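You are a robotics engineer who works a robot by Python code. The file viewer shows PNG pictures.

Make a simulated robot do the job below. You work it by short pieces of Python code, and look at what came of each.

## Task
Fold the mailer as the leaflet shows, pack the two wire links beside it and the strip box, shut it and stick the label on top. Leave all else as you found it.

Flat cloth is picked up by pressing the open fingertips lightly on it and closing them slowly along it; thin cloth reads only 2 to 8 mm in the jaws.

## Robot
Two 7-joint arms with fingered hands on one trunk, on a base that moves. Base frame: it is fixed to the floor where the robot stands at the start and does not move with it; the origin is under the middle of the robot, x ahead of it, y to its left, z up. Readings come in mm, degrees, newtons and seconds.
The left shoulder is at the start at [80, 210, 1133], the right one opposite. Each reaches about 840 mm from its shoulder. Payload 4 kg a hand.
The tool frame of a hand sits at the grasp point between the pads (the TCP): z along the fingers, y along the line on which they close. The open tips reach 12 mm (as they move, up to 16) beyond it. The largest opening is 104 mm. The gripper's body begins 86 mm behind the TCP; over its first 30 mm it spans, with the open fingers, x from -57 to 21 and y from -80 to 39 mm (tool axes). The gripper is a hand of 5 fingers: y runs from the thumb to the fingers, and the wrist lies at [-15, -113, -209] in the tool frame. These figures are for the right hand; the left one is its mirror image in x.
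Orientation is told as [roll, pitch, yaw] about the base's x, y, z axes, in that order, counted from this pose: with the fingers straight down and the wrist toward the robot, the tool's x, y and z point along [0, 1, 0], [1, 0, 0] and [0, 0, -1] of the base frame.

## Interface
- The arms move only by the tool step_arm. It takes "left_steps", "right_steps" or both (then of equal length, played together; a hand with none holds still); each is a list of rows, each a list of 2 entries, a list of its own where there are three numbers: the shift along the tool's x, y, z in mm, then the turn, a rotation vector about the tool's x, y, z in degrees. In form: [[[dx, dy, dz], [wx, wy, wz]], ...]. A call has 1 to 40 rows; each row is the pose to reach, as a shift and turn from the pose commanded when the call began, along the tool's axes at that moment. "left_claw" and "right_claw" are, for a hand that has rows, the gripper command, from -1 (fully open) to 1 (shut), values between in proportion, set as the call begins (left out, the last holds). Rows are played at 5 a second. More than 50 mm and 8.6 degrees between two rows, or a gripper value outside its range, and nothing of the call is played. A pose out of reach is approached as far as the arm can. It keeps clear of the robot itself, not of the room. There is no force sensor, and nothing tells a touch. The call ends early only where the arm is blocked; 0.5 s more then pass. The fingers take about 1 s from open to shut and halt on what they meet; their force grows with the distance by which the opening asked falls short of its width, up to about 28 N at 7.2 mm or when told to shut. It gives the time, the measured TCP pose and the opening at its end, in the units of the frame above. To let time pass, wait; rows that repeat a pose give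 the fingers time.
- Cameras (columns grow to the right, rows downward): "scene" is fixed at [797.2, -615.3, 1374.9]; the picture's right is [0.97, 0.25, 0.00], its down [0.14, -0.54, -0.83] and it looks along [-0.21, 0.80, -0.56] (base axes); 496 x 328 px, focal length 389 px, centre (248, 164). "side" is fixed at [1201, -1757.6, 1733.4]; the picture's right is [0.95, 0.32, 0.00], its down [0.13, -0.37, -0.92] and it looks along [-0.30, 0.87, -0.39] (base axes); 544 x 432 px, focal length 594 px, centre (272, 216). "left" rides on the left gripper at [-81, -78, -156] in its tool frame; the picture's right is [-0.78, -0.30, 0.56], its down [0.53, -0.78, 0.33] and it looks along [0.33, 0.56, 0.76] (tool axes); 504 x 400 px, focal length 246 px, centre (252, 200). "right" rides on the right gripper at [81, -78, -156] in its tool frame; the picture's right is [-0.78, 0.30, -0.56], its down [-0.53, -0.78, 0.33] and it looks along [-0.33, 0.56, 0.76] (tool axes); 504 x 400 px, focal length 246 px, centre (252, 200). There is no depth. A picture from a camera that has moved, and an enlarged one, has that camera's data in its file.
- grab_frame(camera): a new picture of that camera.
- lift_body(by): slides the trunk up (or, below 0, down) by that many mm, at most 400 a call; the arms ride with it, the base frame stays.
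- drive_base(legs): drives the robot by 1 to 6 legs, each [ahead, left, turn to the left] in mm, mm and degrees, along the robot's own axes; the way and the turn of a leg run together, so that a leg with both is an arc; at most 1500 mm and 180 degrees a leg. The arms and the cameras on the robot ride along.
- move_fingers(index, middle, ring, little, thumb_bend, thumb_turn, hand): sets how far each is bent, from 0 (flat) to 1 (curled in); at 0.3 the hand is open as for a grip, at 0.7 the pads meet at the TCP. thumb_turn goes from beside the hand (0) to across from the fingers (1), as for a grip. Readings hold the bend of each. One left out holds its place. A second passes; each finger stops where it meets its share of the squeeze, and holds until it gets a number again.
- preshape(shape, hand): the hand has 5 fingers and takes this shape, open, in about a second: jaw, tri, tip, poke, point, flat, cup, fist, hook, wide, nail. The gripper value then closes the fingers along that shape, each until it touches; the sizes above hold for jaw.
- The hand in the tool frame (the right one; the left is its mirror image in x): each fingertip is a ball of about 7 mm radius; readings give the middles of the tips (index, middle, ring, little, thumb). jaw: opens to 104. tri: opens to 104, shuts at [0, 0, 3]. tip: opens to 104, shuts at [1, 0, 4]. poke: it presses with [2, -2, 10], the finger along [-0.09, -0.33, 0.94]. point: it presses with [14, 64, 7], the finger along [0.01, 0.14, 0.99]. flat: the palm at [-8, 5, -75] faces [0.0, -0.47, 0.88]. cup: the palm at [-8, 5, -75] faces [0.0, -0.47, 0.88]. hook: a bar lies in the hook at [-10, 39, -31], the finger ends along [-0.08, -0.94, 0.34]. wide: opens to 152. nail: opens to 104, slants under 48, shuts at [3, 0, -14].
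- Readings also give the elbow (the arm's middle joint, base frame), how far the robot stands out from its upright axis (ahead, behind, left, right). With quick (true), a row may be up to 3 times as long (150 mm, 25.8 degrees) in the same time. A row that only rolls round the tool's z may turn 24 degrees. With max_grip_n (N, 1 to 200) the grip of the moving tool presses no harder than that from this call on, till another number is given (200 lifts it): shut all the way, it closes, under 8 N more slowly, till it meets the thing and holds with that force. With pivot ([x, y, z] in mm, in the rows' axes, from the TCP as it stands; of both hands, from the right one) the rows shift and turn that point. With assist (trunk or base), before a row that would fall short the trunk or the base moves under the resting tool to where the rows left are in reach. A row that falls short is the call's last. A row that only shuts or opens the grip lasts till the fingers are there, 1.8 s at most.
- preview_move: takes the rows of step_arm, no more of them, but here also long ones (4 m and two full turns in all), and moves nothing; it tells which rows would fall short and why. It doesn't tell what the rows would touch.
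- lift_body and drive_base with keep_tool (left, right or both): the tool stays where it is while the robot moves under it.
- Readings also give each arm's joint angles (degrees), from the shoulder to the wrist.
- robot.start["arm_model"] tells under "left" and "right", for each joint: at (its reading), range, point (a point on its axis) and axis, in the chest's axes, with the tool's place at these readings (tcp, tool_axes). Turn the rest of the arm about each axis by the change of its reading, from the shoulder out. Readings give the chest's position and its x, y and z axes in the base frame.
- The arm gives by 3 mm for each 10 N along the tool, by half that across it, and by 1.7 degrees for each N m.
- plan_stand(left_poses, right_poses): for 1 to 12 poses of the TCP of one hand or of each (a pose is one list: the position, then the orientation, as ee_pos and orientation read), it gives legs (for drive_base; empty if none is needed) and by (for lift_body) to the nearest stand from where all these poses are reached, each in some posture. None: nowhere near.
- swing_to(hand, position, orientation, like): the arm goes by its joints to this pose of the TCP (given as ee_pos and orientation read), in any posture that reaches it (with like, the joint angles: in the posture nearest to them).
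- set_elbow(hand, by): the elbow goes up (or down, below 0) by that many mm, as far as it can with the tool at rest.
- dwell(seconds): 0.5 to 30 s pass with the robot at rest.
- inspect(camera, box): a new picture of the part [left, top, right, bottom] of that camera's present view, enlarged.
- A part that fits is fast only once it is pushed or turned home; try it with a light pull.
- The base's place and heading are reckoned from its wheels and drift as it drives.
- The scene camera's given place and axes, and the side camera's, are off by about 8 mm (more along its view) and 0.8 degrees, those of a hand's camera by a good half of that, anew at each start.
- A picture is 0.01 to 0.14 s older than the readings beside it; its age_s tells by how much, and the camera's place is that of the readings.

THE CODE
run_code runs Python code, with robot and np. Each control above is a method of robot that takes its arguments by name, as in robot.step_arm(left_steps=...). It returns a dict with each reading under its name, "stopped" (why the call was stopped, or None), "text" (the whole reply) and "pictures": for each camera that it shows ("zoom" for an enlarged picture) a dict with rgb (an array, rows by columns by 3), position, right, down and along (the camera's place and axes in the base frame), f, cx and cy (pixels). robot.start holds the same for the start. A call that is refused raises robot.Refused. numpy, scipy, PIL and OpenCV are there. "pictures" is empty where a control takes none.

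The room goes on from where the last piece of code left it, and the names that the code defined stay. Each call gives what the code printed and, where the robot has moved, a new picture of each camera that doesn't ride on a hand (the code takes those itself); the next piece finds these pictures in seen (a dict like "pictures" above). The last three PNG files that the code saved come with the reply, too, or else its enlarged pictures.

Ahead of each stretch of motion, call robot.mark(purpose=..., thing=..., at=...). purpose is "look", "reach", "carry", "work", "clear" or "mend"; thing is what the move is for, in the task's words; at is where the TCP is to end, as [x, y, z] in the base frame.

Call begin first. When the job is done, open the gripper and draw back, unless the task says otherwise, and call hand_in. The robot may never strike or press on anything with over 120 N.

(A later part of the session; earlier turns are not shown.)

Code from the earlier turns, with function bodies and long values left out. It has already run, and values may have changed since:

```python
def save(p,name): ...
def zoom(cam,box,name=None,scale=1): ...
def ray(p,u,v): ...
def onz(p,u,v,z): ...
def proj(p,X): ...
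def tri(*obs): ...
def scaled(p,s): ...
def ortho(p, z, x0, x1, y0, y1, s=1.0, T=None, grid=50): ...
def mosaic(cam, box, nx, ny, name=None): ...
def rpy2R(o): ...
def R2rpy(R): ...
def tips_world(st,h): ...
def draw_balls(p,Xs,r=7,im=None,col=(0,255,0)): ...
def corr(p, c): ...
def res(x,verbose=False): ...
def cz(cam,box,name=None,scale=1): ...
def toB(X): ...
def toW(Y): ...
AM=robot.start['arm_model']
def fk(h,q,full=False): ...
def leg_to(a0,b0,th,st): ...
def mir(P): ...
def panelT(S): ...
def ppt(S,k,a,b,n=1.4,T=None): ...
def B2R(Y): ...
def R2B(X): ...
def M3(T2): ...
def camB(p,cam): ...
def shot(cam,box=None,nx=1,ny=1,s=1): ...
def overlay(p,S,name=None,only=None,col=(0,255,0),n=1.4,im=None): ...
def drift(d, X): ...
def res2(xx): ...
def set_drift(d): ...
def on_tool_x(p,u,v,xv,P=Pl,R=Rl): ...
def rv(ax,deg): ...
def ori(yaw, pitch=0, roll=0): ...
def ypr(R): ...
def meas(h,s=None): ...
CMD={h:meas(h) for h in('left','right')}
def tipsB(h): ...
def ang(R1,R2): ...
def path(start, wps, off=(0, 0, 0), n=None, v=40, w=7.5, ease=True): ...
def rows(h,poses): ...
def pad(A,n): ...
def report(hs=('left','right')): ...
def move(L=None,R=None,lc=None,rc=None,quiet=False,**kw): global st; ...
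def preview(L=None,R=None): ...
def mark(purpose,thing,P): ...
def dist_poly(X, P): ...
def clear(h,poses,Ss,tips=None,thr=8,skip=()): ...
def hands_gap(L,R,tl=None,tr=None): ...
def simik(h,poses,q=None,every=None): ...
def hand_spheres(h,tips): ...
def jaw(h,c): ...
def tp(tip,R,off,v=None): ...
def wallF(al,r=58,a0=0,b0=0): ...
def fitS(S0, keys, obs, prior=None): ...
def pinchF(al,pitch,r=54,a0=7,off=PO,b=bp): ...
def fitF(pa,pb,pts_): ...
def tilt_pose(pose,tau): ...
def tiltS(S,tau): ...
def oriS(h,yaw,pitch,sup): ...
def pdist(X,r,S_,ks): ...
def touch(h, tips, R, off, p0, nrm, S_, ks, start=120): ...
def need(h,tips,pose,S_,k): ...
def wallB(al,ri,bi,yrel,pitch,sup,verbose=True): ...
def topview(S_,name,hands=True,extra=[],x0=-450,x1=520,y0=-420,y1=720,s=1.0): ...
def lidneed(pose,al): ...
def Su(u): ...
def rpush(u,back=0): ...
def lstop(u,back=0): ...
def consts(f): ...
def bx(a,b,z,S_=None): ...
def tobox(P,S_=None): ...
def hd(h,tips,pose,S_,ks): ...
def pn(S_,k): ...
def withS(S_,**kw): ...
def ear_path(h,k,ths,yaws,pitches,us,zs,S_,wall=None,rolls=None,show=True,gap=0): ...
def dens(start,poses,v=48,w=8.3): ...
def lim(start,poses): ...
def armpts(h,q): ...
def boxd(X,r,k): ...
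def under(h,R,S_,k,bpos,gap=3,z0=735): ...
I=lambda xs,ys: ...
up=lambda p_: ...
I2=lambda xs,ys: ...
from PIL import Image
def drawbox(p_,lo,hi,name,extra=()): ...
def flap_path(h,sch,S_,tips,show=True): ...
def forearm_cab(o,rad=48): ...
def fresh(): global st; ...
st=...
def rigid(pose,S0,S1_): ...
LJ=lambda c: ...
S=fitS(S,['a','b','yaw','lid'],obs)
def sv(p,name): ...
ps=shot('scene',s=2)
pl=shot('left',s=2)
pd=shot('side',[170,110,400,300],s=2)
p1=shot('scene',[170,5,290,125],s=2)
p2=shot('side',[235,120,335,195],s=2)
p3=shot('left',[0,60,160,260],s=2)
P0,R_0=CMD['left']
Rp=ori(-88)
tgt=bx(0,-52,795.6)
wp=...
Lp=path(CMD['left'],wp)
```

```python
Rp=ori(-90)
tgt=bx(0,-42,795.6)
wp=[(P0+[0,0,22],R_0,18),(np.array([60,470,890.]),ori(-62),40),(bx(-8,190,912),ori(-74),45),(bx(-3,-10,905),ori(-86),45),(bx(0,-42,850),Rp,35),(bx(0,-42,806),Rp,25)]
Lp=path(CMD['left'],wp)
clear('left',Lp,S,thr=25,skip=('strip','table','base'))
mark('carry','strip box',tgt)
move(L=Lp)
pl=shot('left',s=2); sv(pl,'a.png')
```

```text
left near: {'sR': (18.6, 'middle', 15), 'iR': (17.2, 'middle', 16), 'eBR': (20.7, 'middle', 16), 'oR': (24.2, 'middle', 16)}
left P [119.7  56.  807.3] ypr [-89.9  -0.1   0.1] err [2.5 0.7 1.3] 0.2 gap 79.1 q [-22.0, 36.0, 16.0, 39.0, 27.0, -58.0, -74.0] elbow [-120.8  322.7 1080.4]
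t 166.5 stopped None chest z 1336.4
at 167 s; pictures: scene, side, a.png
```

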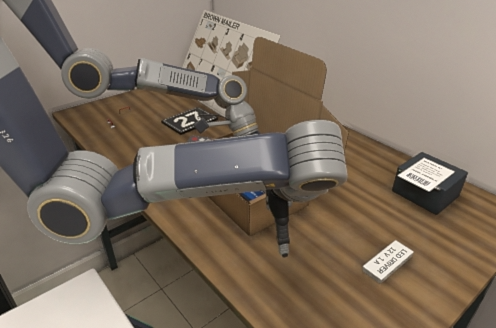

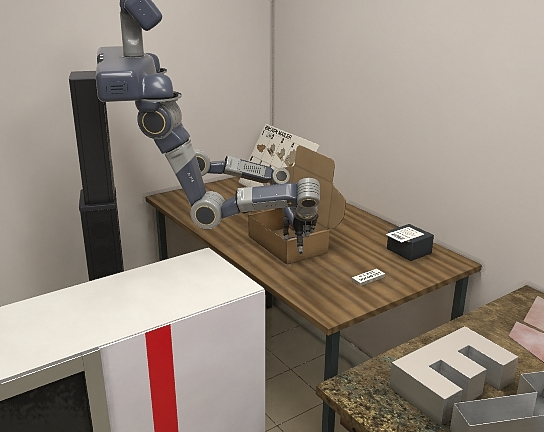

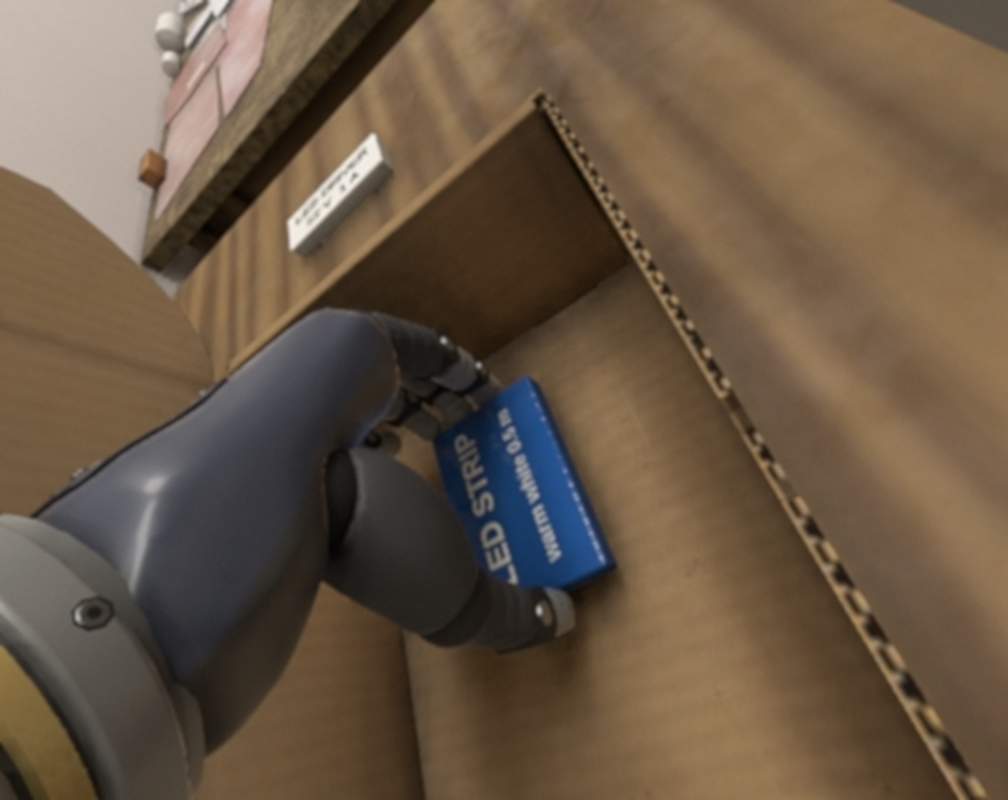

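```python
tg=bx(-2,-42,794.0)
move(L=[(bx(-1,-42,799),Rp),(tg,Rp),(tg,Rp)])
mark('clear','strip box',bx(0,-30,905))
move(L=[(tg,Rp),(tg+[0,0,1],Rp)],lc=-0.27)
pl=shot('left',s=2); sv(pl,'a.png')
# links as seen from the scene camera
p1=shot('scene',[85,95,145,135],s=2); sv(p1,'b.png')
print(tobox(tipsB('left')[0]),tobox(tipsB('left')[4]))
```

```text
left P [116.2  55.5 795.2] ypr [-89.9  -0.1   0.1] err [1.1 0.  1.2] 0.2 gap 79.1 q [-22.0, 36.0, 17.0, 36.0, 28.0, -56.0, -76.0] elbow [-119.7  321.9 1081.1]
t 167.3 stopped None chest z 1336.4
left P [117.6  56.4 796. ] ypr [-90.   -0.1   0.1] err [2.5 0.9 1. ] 0.1 gap 96.4 q [-22.0, 36.0, 17.0, 37.0, 28.0, -56.0, -75.0] elbow [-118.2  321.5 1079.7]
t 168.9 stopped None chest z 1336.4
[ -1.9 -96.9 791.7] [ -2.8  15.8 792.5]
at 169 s; pictures: scene, side, a.png, b.png
```

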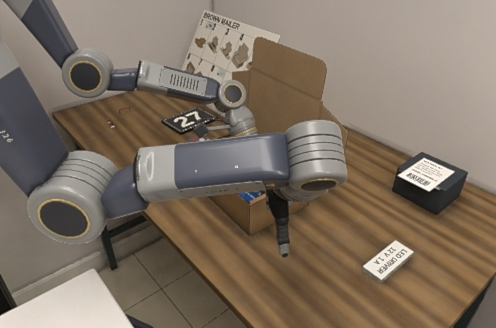

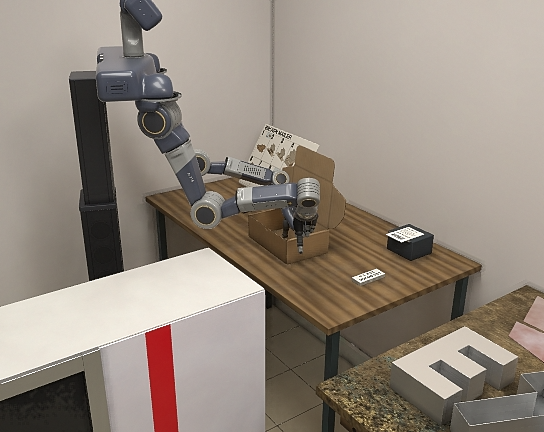

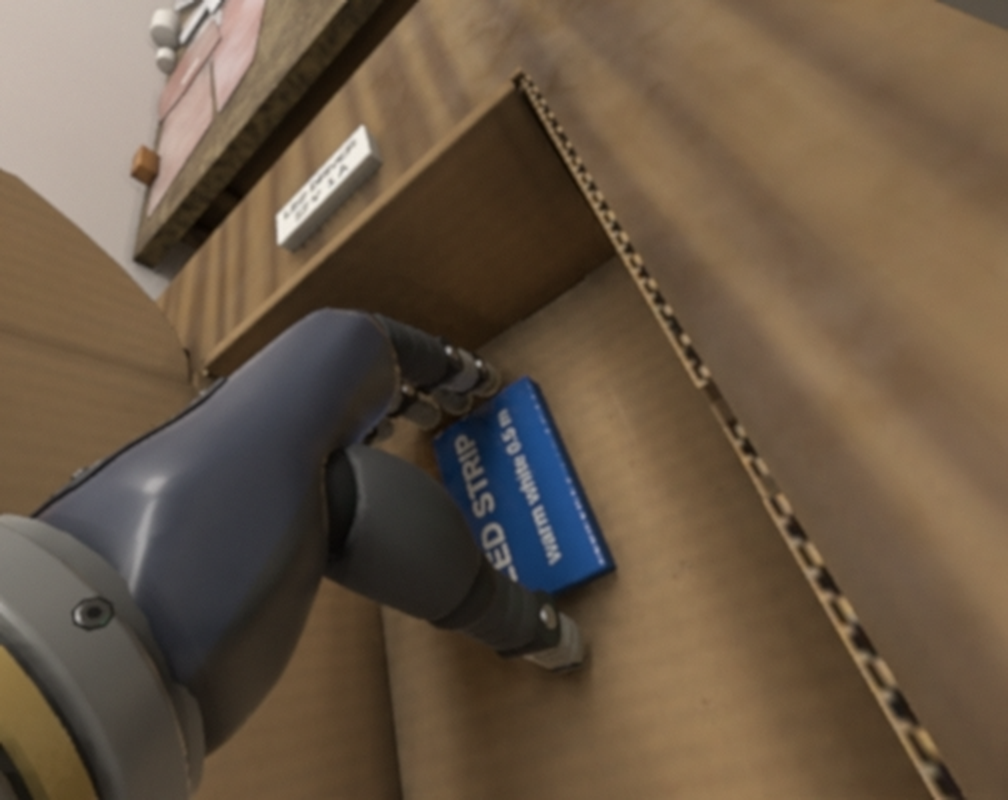

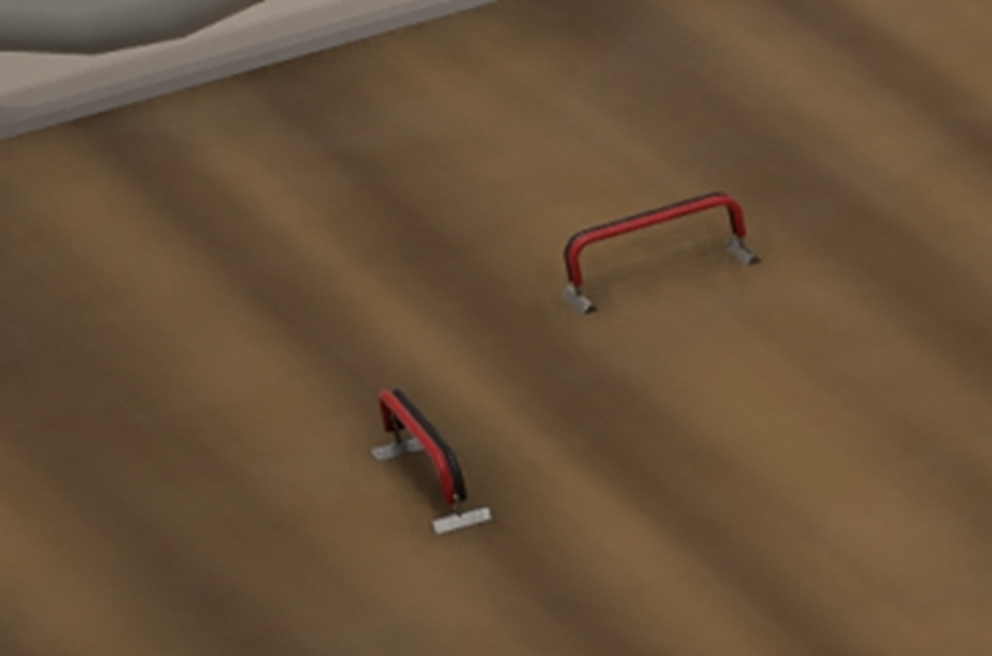

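```python
fB=[onz(p1,578,298,781.5),onz(p1,742,251,781.5)]; fA=[onz(p1,461,520,781.5),onz(p1,399,449,781.5)]
print(fB,fA)
for f in (fB,fA):
    d=f[1]-f[0]; print((f[0]+f[1])/2,np.linalg.norm(d),np.degrees(np.arctan2(d[1],d[0])))
cB=(fB[0]+fB[1])/2; cA=(fA[0]+fA[1])/2
for z in (794,796,798,800): print(z,proj(p1,np.r_[cB[:2],z]),proj(p1,np.r_[cA[:2],z]))
print(AM['left']['range'])
RB=ori(-90,-12)
wp=[(bx(-2,-41,830),Rp,30),(bx(-5,-25,895),Rp,40),(bx(-12,120,915),Rp,47),(np.array([90,600,900.]),RB,47),(np.array([cB[0],cB[1]-3,850.]),RB,35),(np.r_[cB[:2],796],RB,20)]
Lp=path(CMD['left'],wp); print(len(Lp))
clear('left',Lp,S,thr=30,skip=('strip','base'))
o=simik('left',Lp,every=5)
preview(L=Lp)
```

```text
[array([ 67. , 696.3, 781.5]), array([102.6, 694.6, 781.5])] [array([  8.2, 621.9, 781.5]), array([ 11.2, 657.3, 781.5])]
[ 84.8 695.5 781.5] 35.65686048766258 -2.753363221097433
[  9.7 639.6 781.5] 35.5852015208116 85.14525385302608
794 [649.8 219.6] [417.  427.3]
796 [648.1 210.8] [415.  418.1]
798 [646.4 201.9] [412.9 408.9]
800 [644.7 193.1] [410.9 399.7]
[[-107.0, 107.0], [-66.0, 124.0], [-147.0, 147.0], [2.0, 147.0], [-164.0, 164.0], [-115.0, 115.0], [-172.0, 172.0]]
23
left near: {'eBR': (19.1, 'middle', 0), 'eFR': (23.9, 'middle', 0), 'oR': (22.5, 'middle', 0), 'sR': (17.5, 'middle', 0), 'iR': (15.5, 'middle', 0), 'table': (-6.7, 'index_tip', 22)}
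left 0 q [-23.0, 35.0, 16.0, 43.0, 27.0, -61.0, -72.0] elb [-124.3  322.3 1078.8] wr [ 130.3  169.6 1031.1] e 0.0
left 5 q [-14.0, 24.0, 19.0, 77.0, 28.0, -89.0, -72.0] elb [-153.   368.6 1053.9] wr [ 129.8  293.7 1123.1] e 0.0
left 10 q [7.0, 19.0, 26.0, 85.0, 24.0, -108.0, -95.0] elb [-156.9  405.7 1047.1] wr [ 122.6  478.  1130.9] e 0.0
left 15 q [36.0, 27.0, 25.0, 75.0, 11.0, -115.0, -123.0] elb [-116.5  455.9 1060.8] wr [ 106.8  645.2 1129.5] e 0.0
left 20 q [55.0, 39.0, 24.0, 43.0, 0.0, -100.0, -141.0] elb [ -83.9  525.7 1093.4] wr [  99.8  761.6 1062. ] e 0.0
left 22 q [57.0, 41.0, 24.0, 33.0, -0.0, -92.0, -142.0] elb [ -82.4  535.7 1098.5] wr [  99.8  763.  1024.3] e 0.0
every row is in reach
left fingertips at the last pose, as now bent (base frame): [[141.0, 401.0, 781.0], [151.0, 414.0, 781.0], [162.0, 426.0, 784.0], [170.0, 439.0, 801.0], [56.0, 469.0, 805.0]]
at 169 s; pictures: scene, side
```

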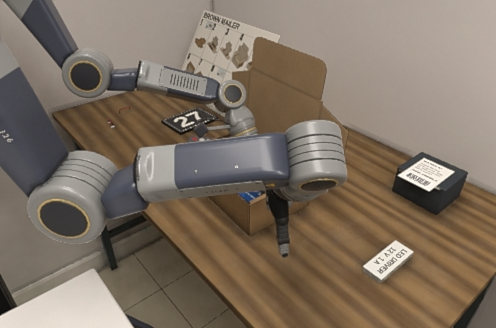

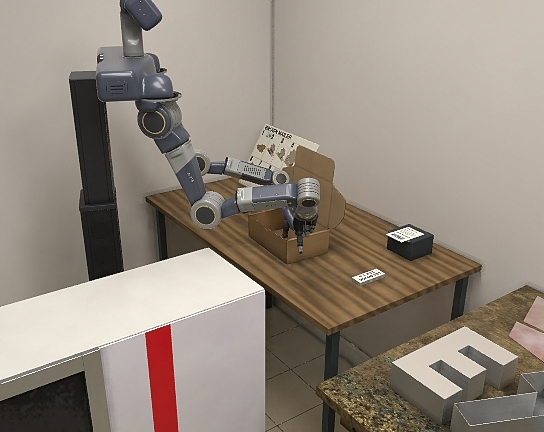

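```python
RB=ori(-92,-7)
wp=[(bx(-2,-41,830),Rp,30),(bx(-5,-25,893),Rp,42),(bx(-12,120,908),Rp,47),(np.array([105,400,885.]),ori(-90,-2),47),(np.array([88,620,850.]),ori(-91,-5),47),(np.array([83,692,824.]),RB,30)]
Lp=path(CMD['left'],wp); print(len(Lp))
t26=np.array(st['left_fingertips']);t26[:4,1]-=35;t26[4,1]+=35
clear('left',Lp[:3],S,thr=30,skip=('strip','base'))
clear('left',Lp[3:],S,tips=t26,thr=30,skip=('strip','base'))
o=simik('left',Lp,every=5)
if max(x[3] for x in o)<0.01:
    move(L=Lp[:3],quiet=True)
    mark('reach','wire link',[84,694,796])
    move(L=Lp[3:],lc=0.64)
    pl=shot('left',s=2); sv(pl,'a.png')
    print(st['left_fingertips'])
```

```text
19
left near: {'eBR': (19.2, 'middle', 0), 'eFR': (23.9, 'middle', 0), 'oR': (22.6, 'middle', 0), 'sR': (17.3, 'middle', 0), 'iR': (15.6, 'middle', 0)}
left near: {'oL': (27.9, 'index_tip', 3), 'sL': (25.6, 'index_tip', 3), 'iL': (27.0, 'index_tip', 3), 'linkB': (14.5, 'index_tip', 15), 'wall': (26.9, 'wrist', 15)}
left 0 q [-23.0, 35.0, 16.0, 44.0, 26.0, -61.0, -72.0] elb [-124.6  322.5 1078.6] wr [ 130.3  169.7 1032.6] e 0.0
left 5 q [-12.0, 22.0, 20.0, 78.0, 29.0, -90.0, -75.0] elb [-157.1  375.3 1051.4] wr [ 130.   315.1 1117.1] e 0.0
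left 10 q [11.0, 18.0, 28.0, 80.0, 26.0, -106.0, -102.0] elb [-159.1  410.7 1046.1] wr [ 119.8  510.4 1097.5] e 0.0
left 15 q [43.0, 32.0, 28.0, 57.0, 8.0, -109.0, -135.0] elb [ -96.6  480.7 1073.5] wr [ 105.5  703.3 1070.8] e 0.0
left 18 q [58.0, 43.0, 25.0, 33.0, -0.0, -99.0, -145.0] elb [ -76.1  543.4 1106.2] wr [ 101.1  778.6 1045.5] e 0.0
left P [ 84.2 691.5 825.3] ypr [-92.1  -6.9   0.1] err [ 1.2 -0.5  1.3] 0.2 gap 27.8 q [58.0, 43.0, 24.0, 35.0, 1.0, -100.0, -145.0] elbow [ -78.7  543.7 1105.2]
t 174.5 stopped None chest z 1336.4
[[-5.7, 20.4, 3.2], [11.8, 19.4, 3.6], [27.8, 21.2, 0.0], [43.2, 22.7, -12.3], [0.0, -22.2, 2.5]]
at 175 s; pictures: scene, side, a.png
```

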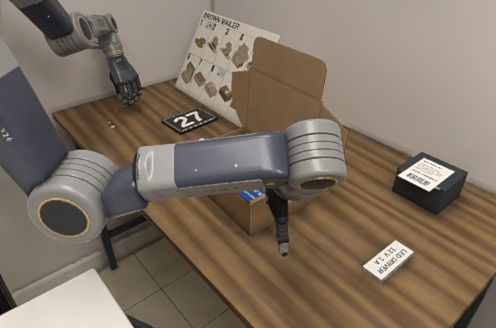

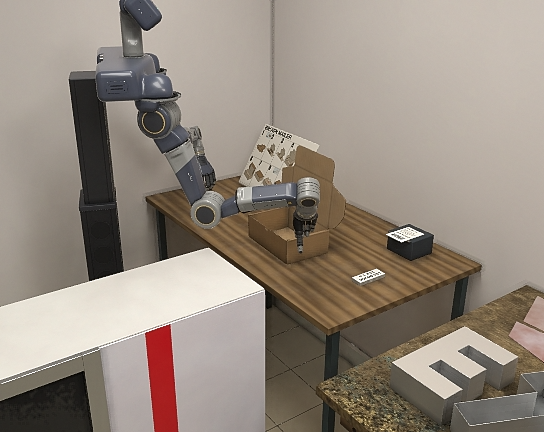

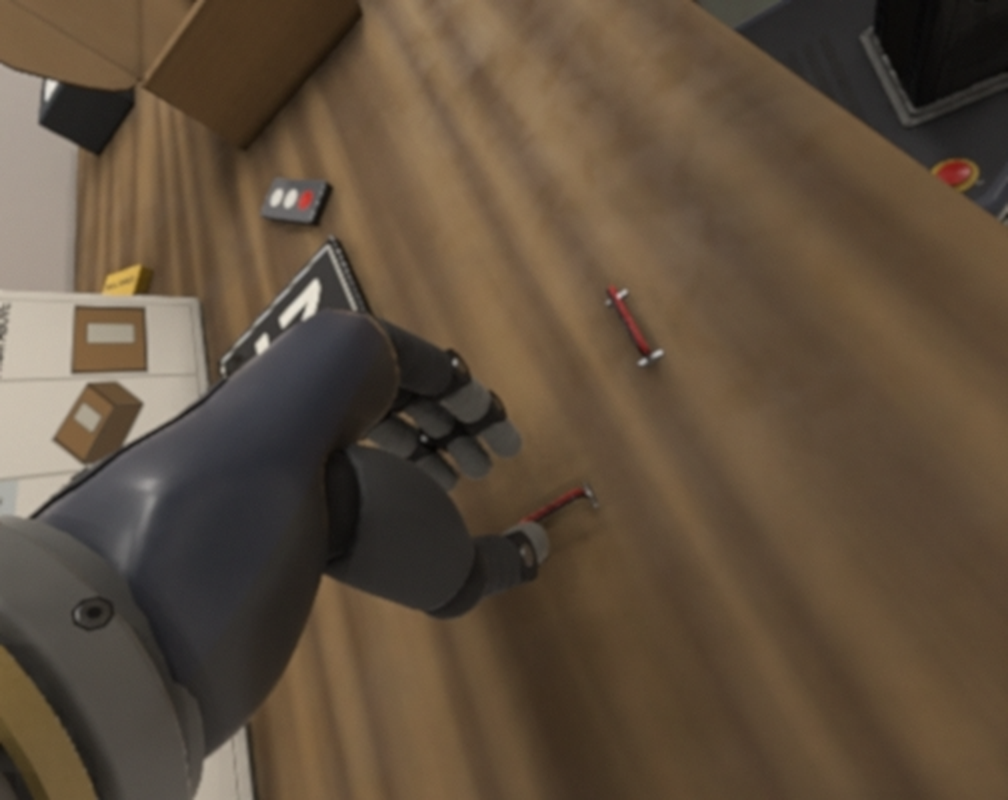

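```python
pz=shot('left',[230,130,366,290],s=1.5); sv(pz,'a.png'); print(pz['rgb'].shape)
p2=shot('scene',[100,85,150,120],s=2); sv(p2,'b.png')
for nm_,X in (('Bf0',fB[0]),('Bf1',fB[1]),('Af0',fA[0]),('Af1',fA[1])): print(nm_,proj(pz,X))
```

```text
(600, 756, 3)
Bf0 [356.6 432.4]
Bf1 [238.5 498.3]
Af0 [406.3  61.5]
Af1 [469.2 171.4]
at 175 s; pictures: a.png, b.png
```

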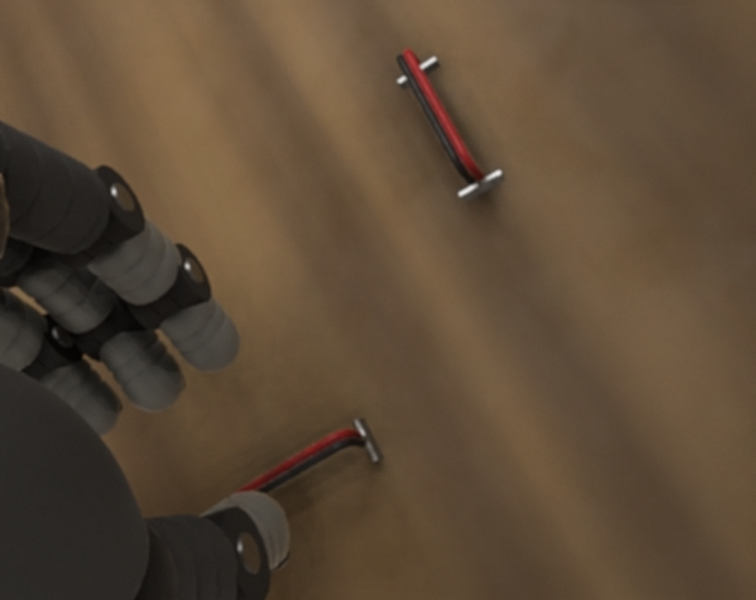

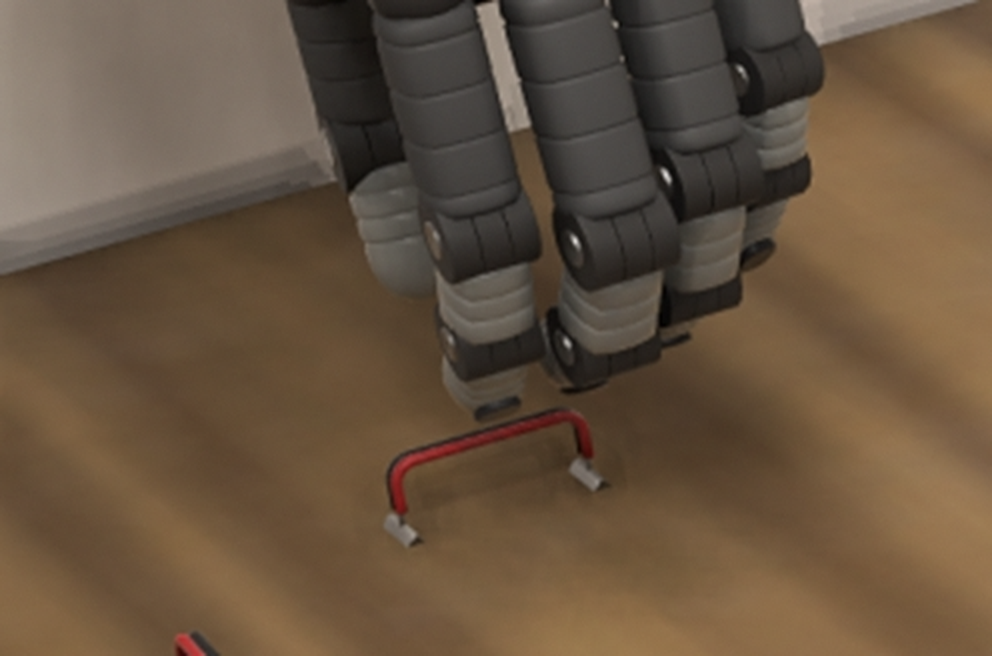

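```python
b0=onz(pz,368,441,781.3); a0=onz(pz,418,71,781.3); a1=onz(pz,480,184,781.3)
print(b0,a0,a1,(a0+a1)/2,np.degrees(np.arctan2(*(a1-a0)[[1,0]])))
for z in (793,795,797): print(z,onz(pz,335,441,z),onz(pz,255,490,z),onz(pz,435,112,z))
# finger tips seen vs model
T=tipsB('left'); print([proj(pz,t) for t in T]); print([proj(p2,t) for t in T])
print(tri((pz,368,441),(p2,402,530)))
```

```text
[ 65.5 699.4 781.3] [  7.3 626.1 781.3] [ 10.9 661.5 781.3] [  9.1 643.8 781.3] 84.14917182747726
793 [ 68.9 698.5 793. ] [ 92.2 698.3 793. ] [  9.3 645.  793. ]
795 [ 68.2 699.1 795. ] [ 91.3 698.8 795. ] [  9.2 646.1 795. ]
797 [ 67.5 699.6 797. ] [ 90.4 699.4 797. ] [  9.1 647.2 797. ]
[array([198.7, 346.3]), array([141.3, 389.5]), array([ 77.7, 413.4]), array([ -9.1, 429.4]), array([238.5, 539.1])]
[array([481.2, 362.6]), array([572.8, 335.5]), array([659.5, 298.4]), array([736.6, 218.9]), array([409. , 244.1])]
(array([ 66.9, 698.8, 779.7]), [0.8, 0.8])
at 175 s; pictures: none, as the robot has not moved
```

```python
g=np.array([81.0,697.8,794.3])
mark('reach','wire link',g)
move(L=[(np.array([81.5,697,808.]),RB),(g+[0,0,3],RB),(g,RB)])
move(L=[(g,RB)],lc=1,max_grip_n=10)
pz=shot('left',[200,150,366,290],s=1.5); sv(pz,'a.png')
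p2=shot('scene',[100,90,150,125],s=2); sv(p2,'b.png'); print(st['left_fingertips'])
```

```text
left P [ 82.1 697.4 794.9] ypr [-92.1  -6.9   0.1] err [ 1.1 -0.4  0.6] 0.2 gap 27.8 q [61.0, 46.0, 24.0, 23.0, -0.0, -92.0, -146.0] elbow [ -78.   558.9 1112.5]
t 175.4 stopped None chest z 1336.4
left P [ 82.2 697.4 795.2] ypr [-92.1  -6.9   0.1] err [ 1.2 -0.4  0.9] 0.2 gap 0.1 q [61.0, 46.0, 24.0, 24.0, -0.0, -92.0, -146.0] elbow [ -77.   559.7 1111.7]
t 176.9 stopped None chest z 1336.4
[[-5.6, 8.4, 2.3], [11.0, 4.5, 2.8], [26.6, 2.6, 0.5], [43.2, 4.8, -12.3], [-0.1, -4.0, 1.8]]
at 177 s; pictures: scene, side, a.png, b.png
```

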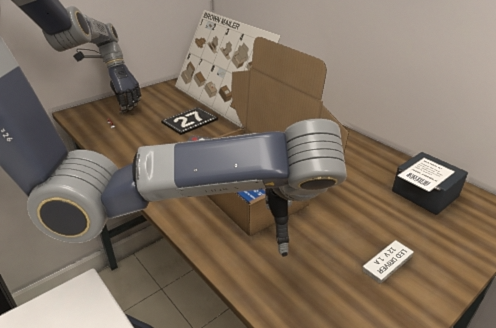

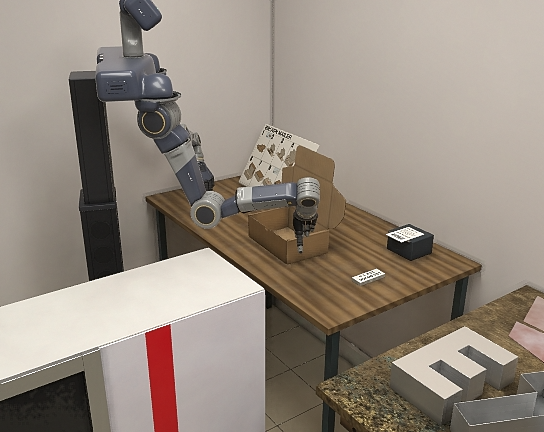

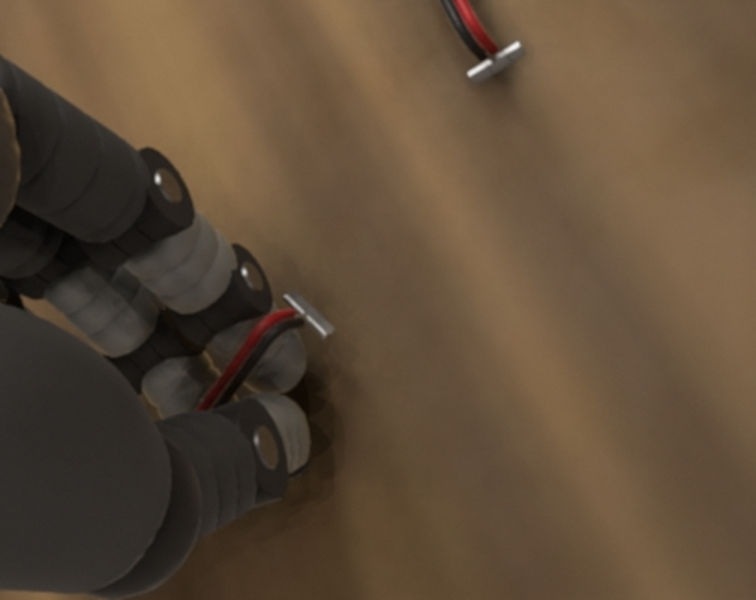

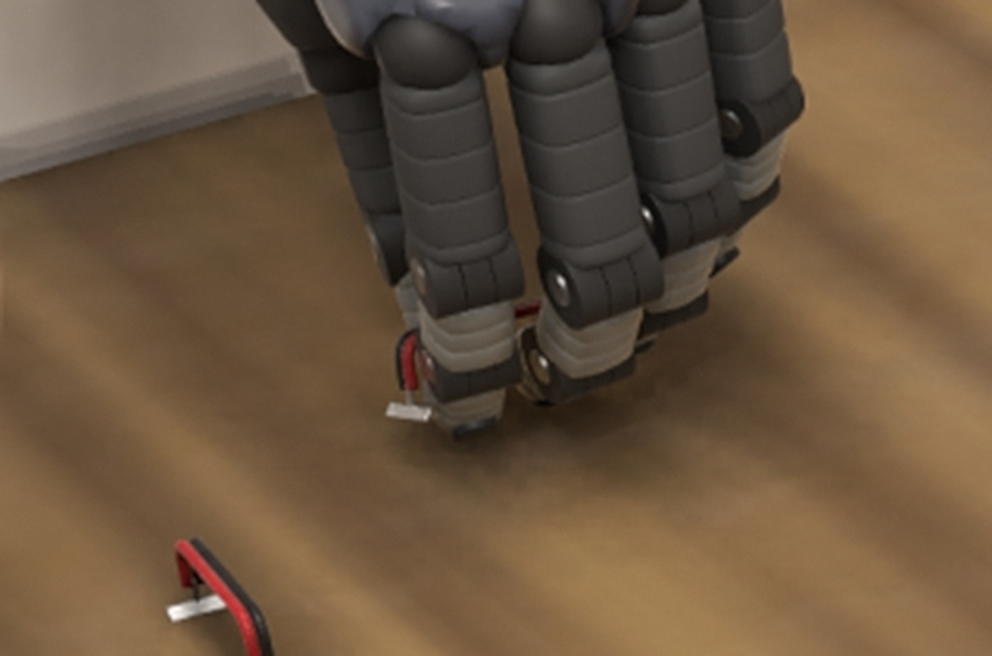

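```python
X,e=tri((pz,308,314),(p2,408,411)); print(X,e)
P,R=meas('left'); print('tool',R.T@(X-P))
Xa,e=tri((pz,285,296),(p2,430,416)); Xb,e2=tri((pz,331,333),(p2,387,408)); print(Xa,Xb,e,e2)
Xc,e=tri((pz,272,320),(p2,408,342)); print(Xc,e,R.T@(Xc-P))
Xd,e=tri((pz,205,402),(p2,530,310)); print(Xd,e,R.T@(Xd-P))
p3=shot('side',[175,150,225,190],s=1.5); sv(p3,'c.png')
pz2=shot('left',[225,205,290,270],s=1.5); sv(pz2,'a.png')
```

```text
[ 64.6 686.7 790.1] [0.7, 0.7]
tool [-17.2  11.9   3.6]
[ 66.7 681.4 790.7] [ 62.8 691.9 789.3] [0.5, 0.5] [0.8, 0.8]
[ 67.3 688.5 801.8] [1.2, 1.2] [-14.5   8.6  -7.7]
[ 90.  692.  798.1] [3.3, 3.3] [ 8.   4.7 -3.5]
at 177 s; pictures: c.png, a.png
```

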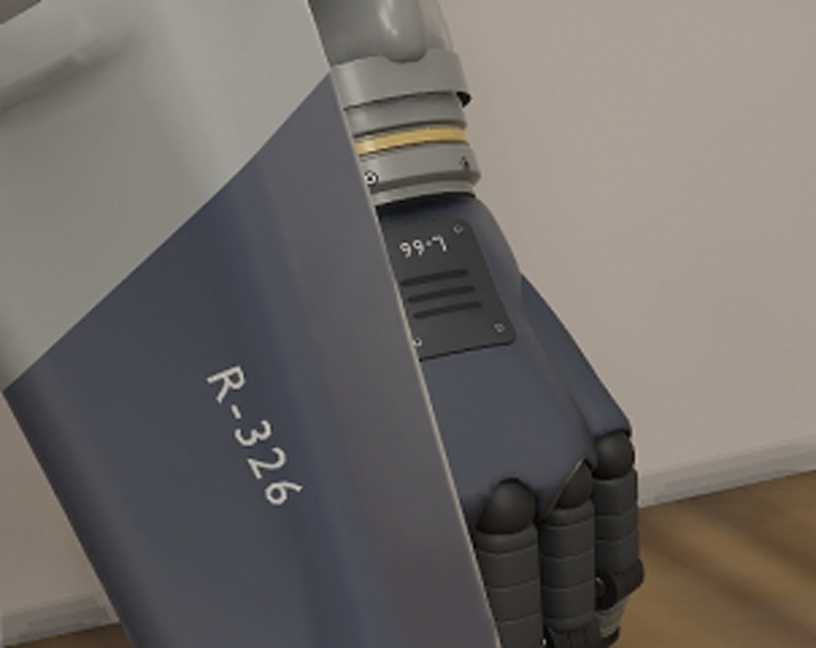

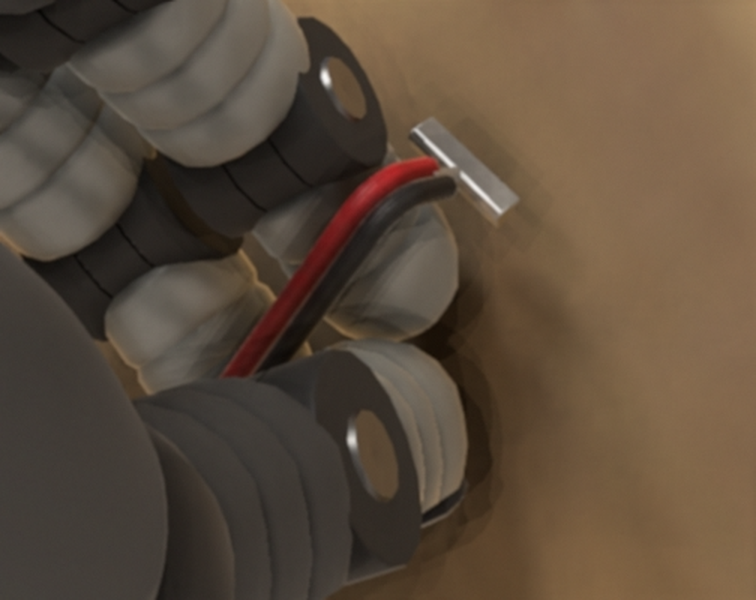

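```python
RBp=ori(-92,-7)
for bb in (60,70,78):
    clear('left',[(bx(0,bb,z),RBp) for z in (880,860,840,820,797)],S,tips=t26,thr=25,skip=('strip','base','table'))
tgt=bx(0,72,797)
wp=[(g+[0,0,14],RB,7),(np.array([88,660,835.]),RB,25),(np.array([105,420,885.]),ori(-92,-4),38),(bx(-3,170,903),ori(-92,-4),36),(bx(0,85,895),ori(-92,-5),28),(bx(0,72,850),RBp,26),(bx(0,72,806),RBp,20),(tgt,RBp,9)]
Lp=path(CMD['left'],wp); print(len(Lp))
clear('left',Lp,S,thr=25,skip=('strip','base','table','linkB'))
o=simik('left',Lp,every=5)
move(L=Lp[:2]) if False else None
mark('carry','wire link',tgt)
move(L=Lp[:3])
pz2=shot('left',[200,180,320,290],s=1.5); sv(pz2,'a.png')
p2=shot('scene',[100,80,150,115],s=2); sv(p2,'b.png')
```

```text
left near: {'sL': (21.9, 'thumb', 4), 'iL': (20.5, 'thumb', 4)}
left near: {'sL': (11.9, 'thumb', 4), 'iL': (10.5, 'thumb', 4), 'eBL': (16.7, 'thumb', 4), 'eFL': (16.2, 'thumb', 4), 'oL': (17.5, 'thumb', 4)}
left near: {'sL': (3.9, 'thumb', 4), 'iL': (2.5, 'thumb', 4), 'eBL': (9.3, 'thumb', 4), 'eFL': (8.7, 'thumb', 4), 'oL': (9.5, 'thumb', 4)}
23
left near: {'wall': (21.1, 'wrist', 1), 'oL': (23.0, 'middle_tip', 15), 'sL': (18.8, 'thumb', 22), 'iL': (17.7, 'thumb', 22)}
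left 0 q [60.0, 45.0, 24.0, 25.0, -0.0, -93.0, -146.0] elb [ -77.2  558.3 1111.9] wr [  99.   784.4 1021.2] e 0.0
left 5 q [40.0, 31.0, 28.0, 59.0, 9.0, -109.0, -133.0] elb [-102.   474.  1069.4] wr [ 111.7  685.5 1074.7] e 0.0
left 10 q [9.0, 19.0, 28.0, 80.0, 23.0, -106.0, -102.0] elb [-155.6  410.  1047.3] wr [ 125.8  499.  1104.5] e 0.0
left 15 q [-10.0, 25.0, 21.0, 75.0, 23.0, -93.0, -79.0] elb [-145.2  373.2 1056. ] wr [ 145.   326.1 1119.1] e 0.0
left 20 q [-16.0, 28.0, 19.0, 57.0, 21.0, -75.0, -77.0] elb [-140.1  357.8 1061.6] wr [ 142.2  255.7 1044. ] e 0.0
left 22 q [-15.0, 28.0, 19.0, 51.0, 21.0, -70.0, -80.0] elb [-137.5  357.3 1062.6] wr [ 142.   255.8 1018.5] e 0.001
left P [ 85.7 682.1 822.6] ypr [-92.1  -6.9   0.1] err [ 1.8 -2.   0.8] 0.2 gap 0.2 q [56.0, 41.0, 24.0, 37.0, 2.0, -100.0, -144.0] elbow [ -79.5  534.1 1097.6]
t 178.1 stopped None chest z 1336.4
at 178 s; pictures: scene, side, a.png, b.png
```

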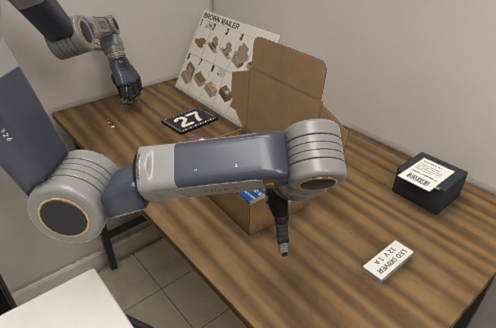

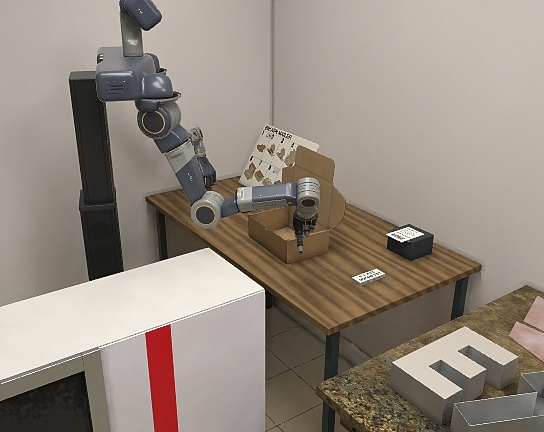

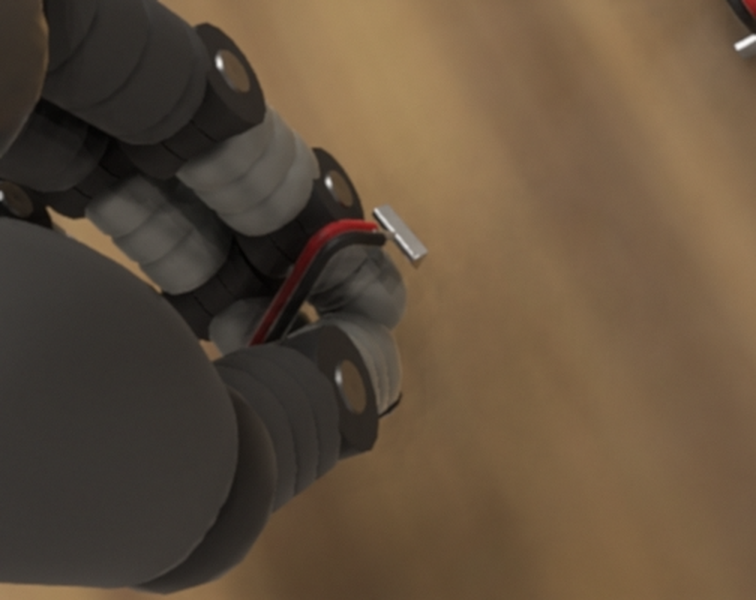

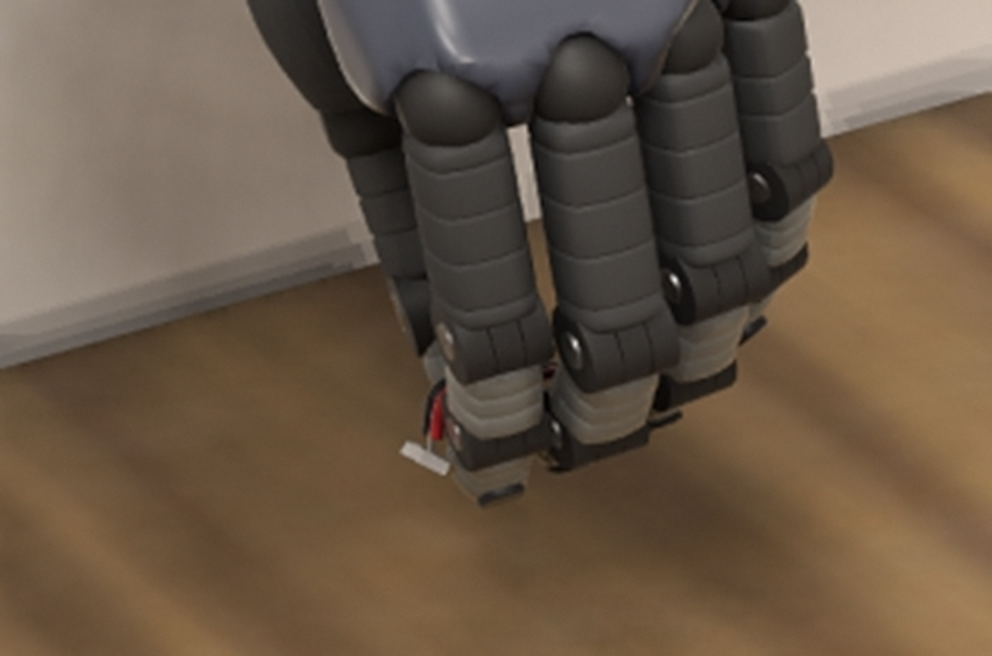

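```python
tgt=bx(-1,68,793.6)
wp=[(np.array([92,620,850.]),RB,32),(np.array([105,420,888.]),ori(-92,-5),38),(bx(-3,180,906),ori(-92,-5),36),(bx(0,85,900),ori(-92,-6),28),(bx(-1,68,850),RBp,26),(bx(-1,68,806),RBp,20),(tgt,RBp,8)]
Lp=path(CMD['left'],wp); print(len(Lp))
clear('left',Lp,S,thr=25,skip=('strip','base','table','linkB'))
move(L=Lp)
pz2=shot('left',s=2); sv(pz2,'a.png')
```

```text
21
left near: {'sL': (22.2, 'thumb', 20), 'iL': (21.1, 'thumb', 20)}
left P [122.5 161.5 794.8] ypr [-92.1  -6.9   0. ] err [-0.4 -3.7  1.2] 0.2 gap 0.1 q [-15.0, 28.0, 18.0, 51.0, 22.0, -70.0, -79.0] elbow [-139.   357.3 1060.6]
t 182.6 stopped None chest z 1337.2
at 183 s; pictures: scene, side, a.png
```

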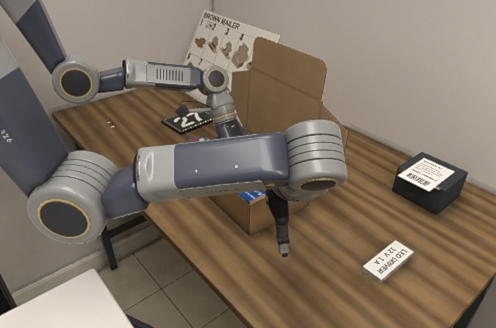

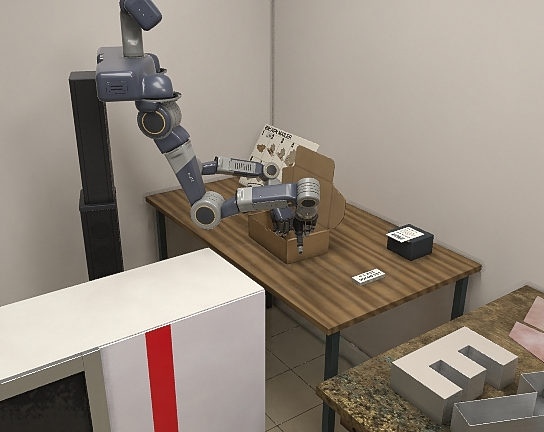

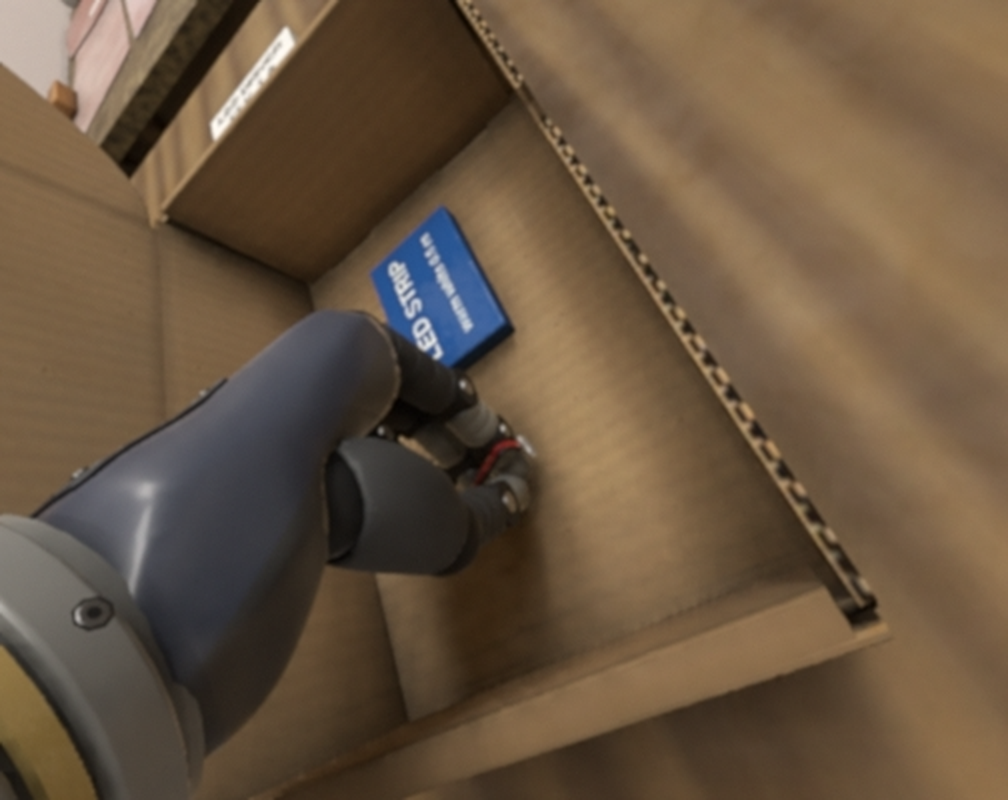

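```python
mark('clear','wire link',bx(0,75,900))
move(L=[(tgt+[0,0,1.5],RBp),(tgt+[0,0,3],RBp)],lc=0.6)
pz2=shot('left',[180,150,340,310],s=1.5); sv(pz2,'a.png'); print(st['left_fingertips'])
```

```text
left P [123.8 162.9 796.8] ypr [-92.1  -6.9   0. ] err [ 0.9 -2.3  0.2] 0.2 gap 29.3 q [-15.0, 28.0, 18.0, 52.0, 22.0, -70.0, -79.0] elbow [-139.   357.3 1060.6]
t 183.6 stopped None chest z 1337.1
[[-6.4, 22.2, 3.3], [11.0, 21.7, 3.8], [28.3, 21.9, 0.5], [42.6, 24.0, -12.2], [-0.5, -23.1, 2.8]]
at 184 s; pictures: scene, side, a.png
```

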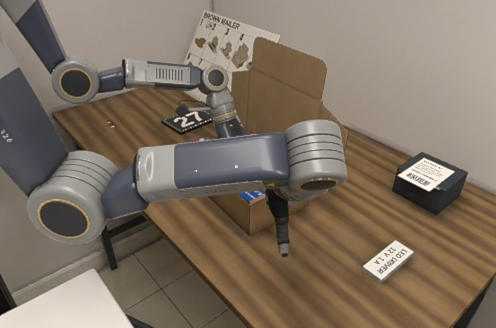

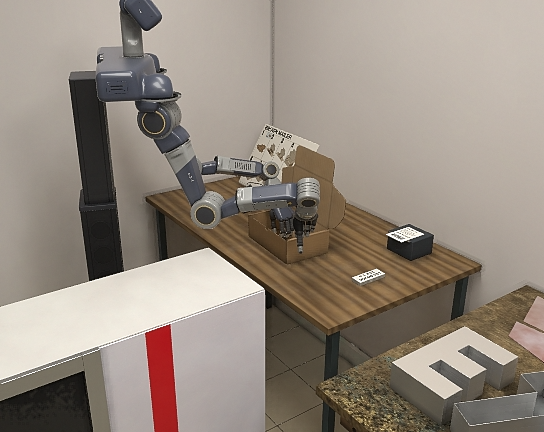

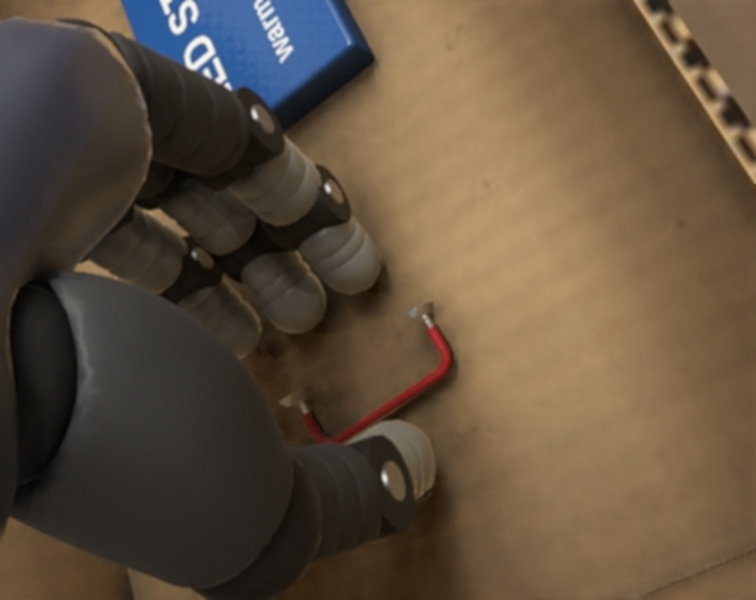

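```python
print('B',tobox(onz(pz2,422,313,787)),tobox(onz(pz2,295,400,787)),tobox(onz(pz2,447,368,785)),'strip corner',tobox(onz(pz2,375,55,795)))
RA=ori(-6,0)
wp=[(bx(0,66,815),RBp,18),(bx(-2,72,888),ori(-88,-5),40),(bx(-25,200,900),ori(-66,-2),44),(np.array([35,520,868.]),ori(-25),44),(np.array([10,630,835.]),ori(-9),35),(np.array([8,640,820.]),RA,22)]
Lp=path(CMD['left'],wp); print(len(Lp))
clear('left',Lp,S,thr=25,skip=('strip','base','table','linkB'))
o=simik('left',Lp,every=5)
if max(x[3] for x in o)<0.01:
    move(L=Lp[:3],quiet=True)
    mark('reach','wire link',[8,641,796])
    move(L=Lp[3:],lc=0.72)
    pz=shot('left',[200,160,366,310],s=1.5); sv(pz,'a.png')
    p2=shot('scene',[85,100,135,135],s=2); sv(p2,'b.png'); print(st['left_fingertips'])
```

```text
B [-16.   60.7 787. ] [ 20.5  63.3 787. ] [-15.5  73.1 785. ] strip corner [-33.7   5.2 795. ]
18
left near: {'eBL': (21.7, 'thumb', 0), 'eFL': (20.7, 'thumb', 0), 'oL': (20.1, 'thumb_tip', 4), 'sL': (14.7, 'thumb', 0), 'iL': (13.6, 'thumb', 0), 'linkA': (13.8, 'index_tip', 17)}
left 0 q [-15.0, 28.0, 17.0, 54.0, 22.0, -72.0, -78.0] elb [-138.   356.  1062.7] wr [ 141.7  249.8 1032.9] e 0.0
left 5 q [-12.0, 13.0, 25.0, 89.0, 25.0, -85.0, -63.0] elb [-197.9  399.1 1040.6] wr [  92.   367.  1113.7] e 0.0
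left 10 q [-0.0, -10.0, 38.0, 104.0, 37.0, -75.0, -59.0] elb [-301.5  443.7 1044.6] wr [ -17.2  528.2 1093.6] e 0.0
left 15 q [11.0, -9.0, 58.0, 93.0, 41.0, -73.0, -68.0] elb [-291.   423.8 1042.2] wr [ -92.4  649.1 1055.6] e 0.0
left 17 q [13.0, -5.0, 62.0, 87.0, 40.0, -69.0, -70.0] elb [-273.1  418.9 1039.5] wr [-103.3  666.8 1029.2] e 0.0
left P [  9.9 639.5 819.4] ypr [-6.1  0.3  0. ] err [ 1.9 -0.5 -0.6] 0.3 gap 20.4 q [13.0, -6.0, 62.0, 87.0, 40.0, -69.0, -70.0] elbow [-276.5  421.8 1039.7]
t 188.4 stopped None chest z 1336.4
[[-6.2, 18.0, 3.9], [10.6, 17.6, 4.5], [28.5, 18.9, 0.2], [41.9, 19.6, -11.7], [-0.3, -17.9, 3.4]]
at 188 s; pictures: scene, side, a.png, b.png
```

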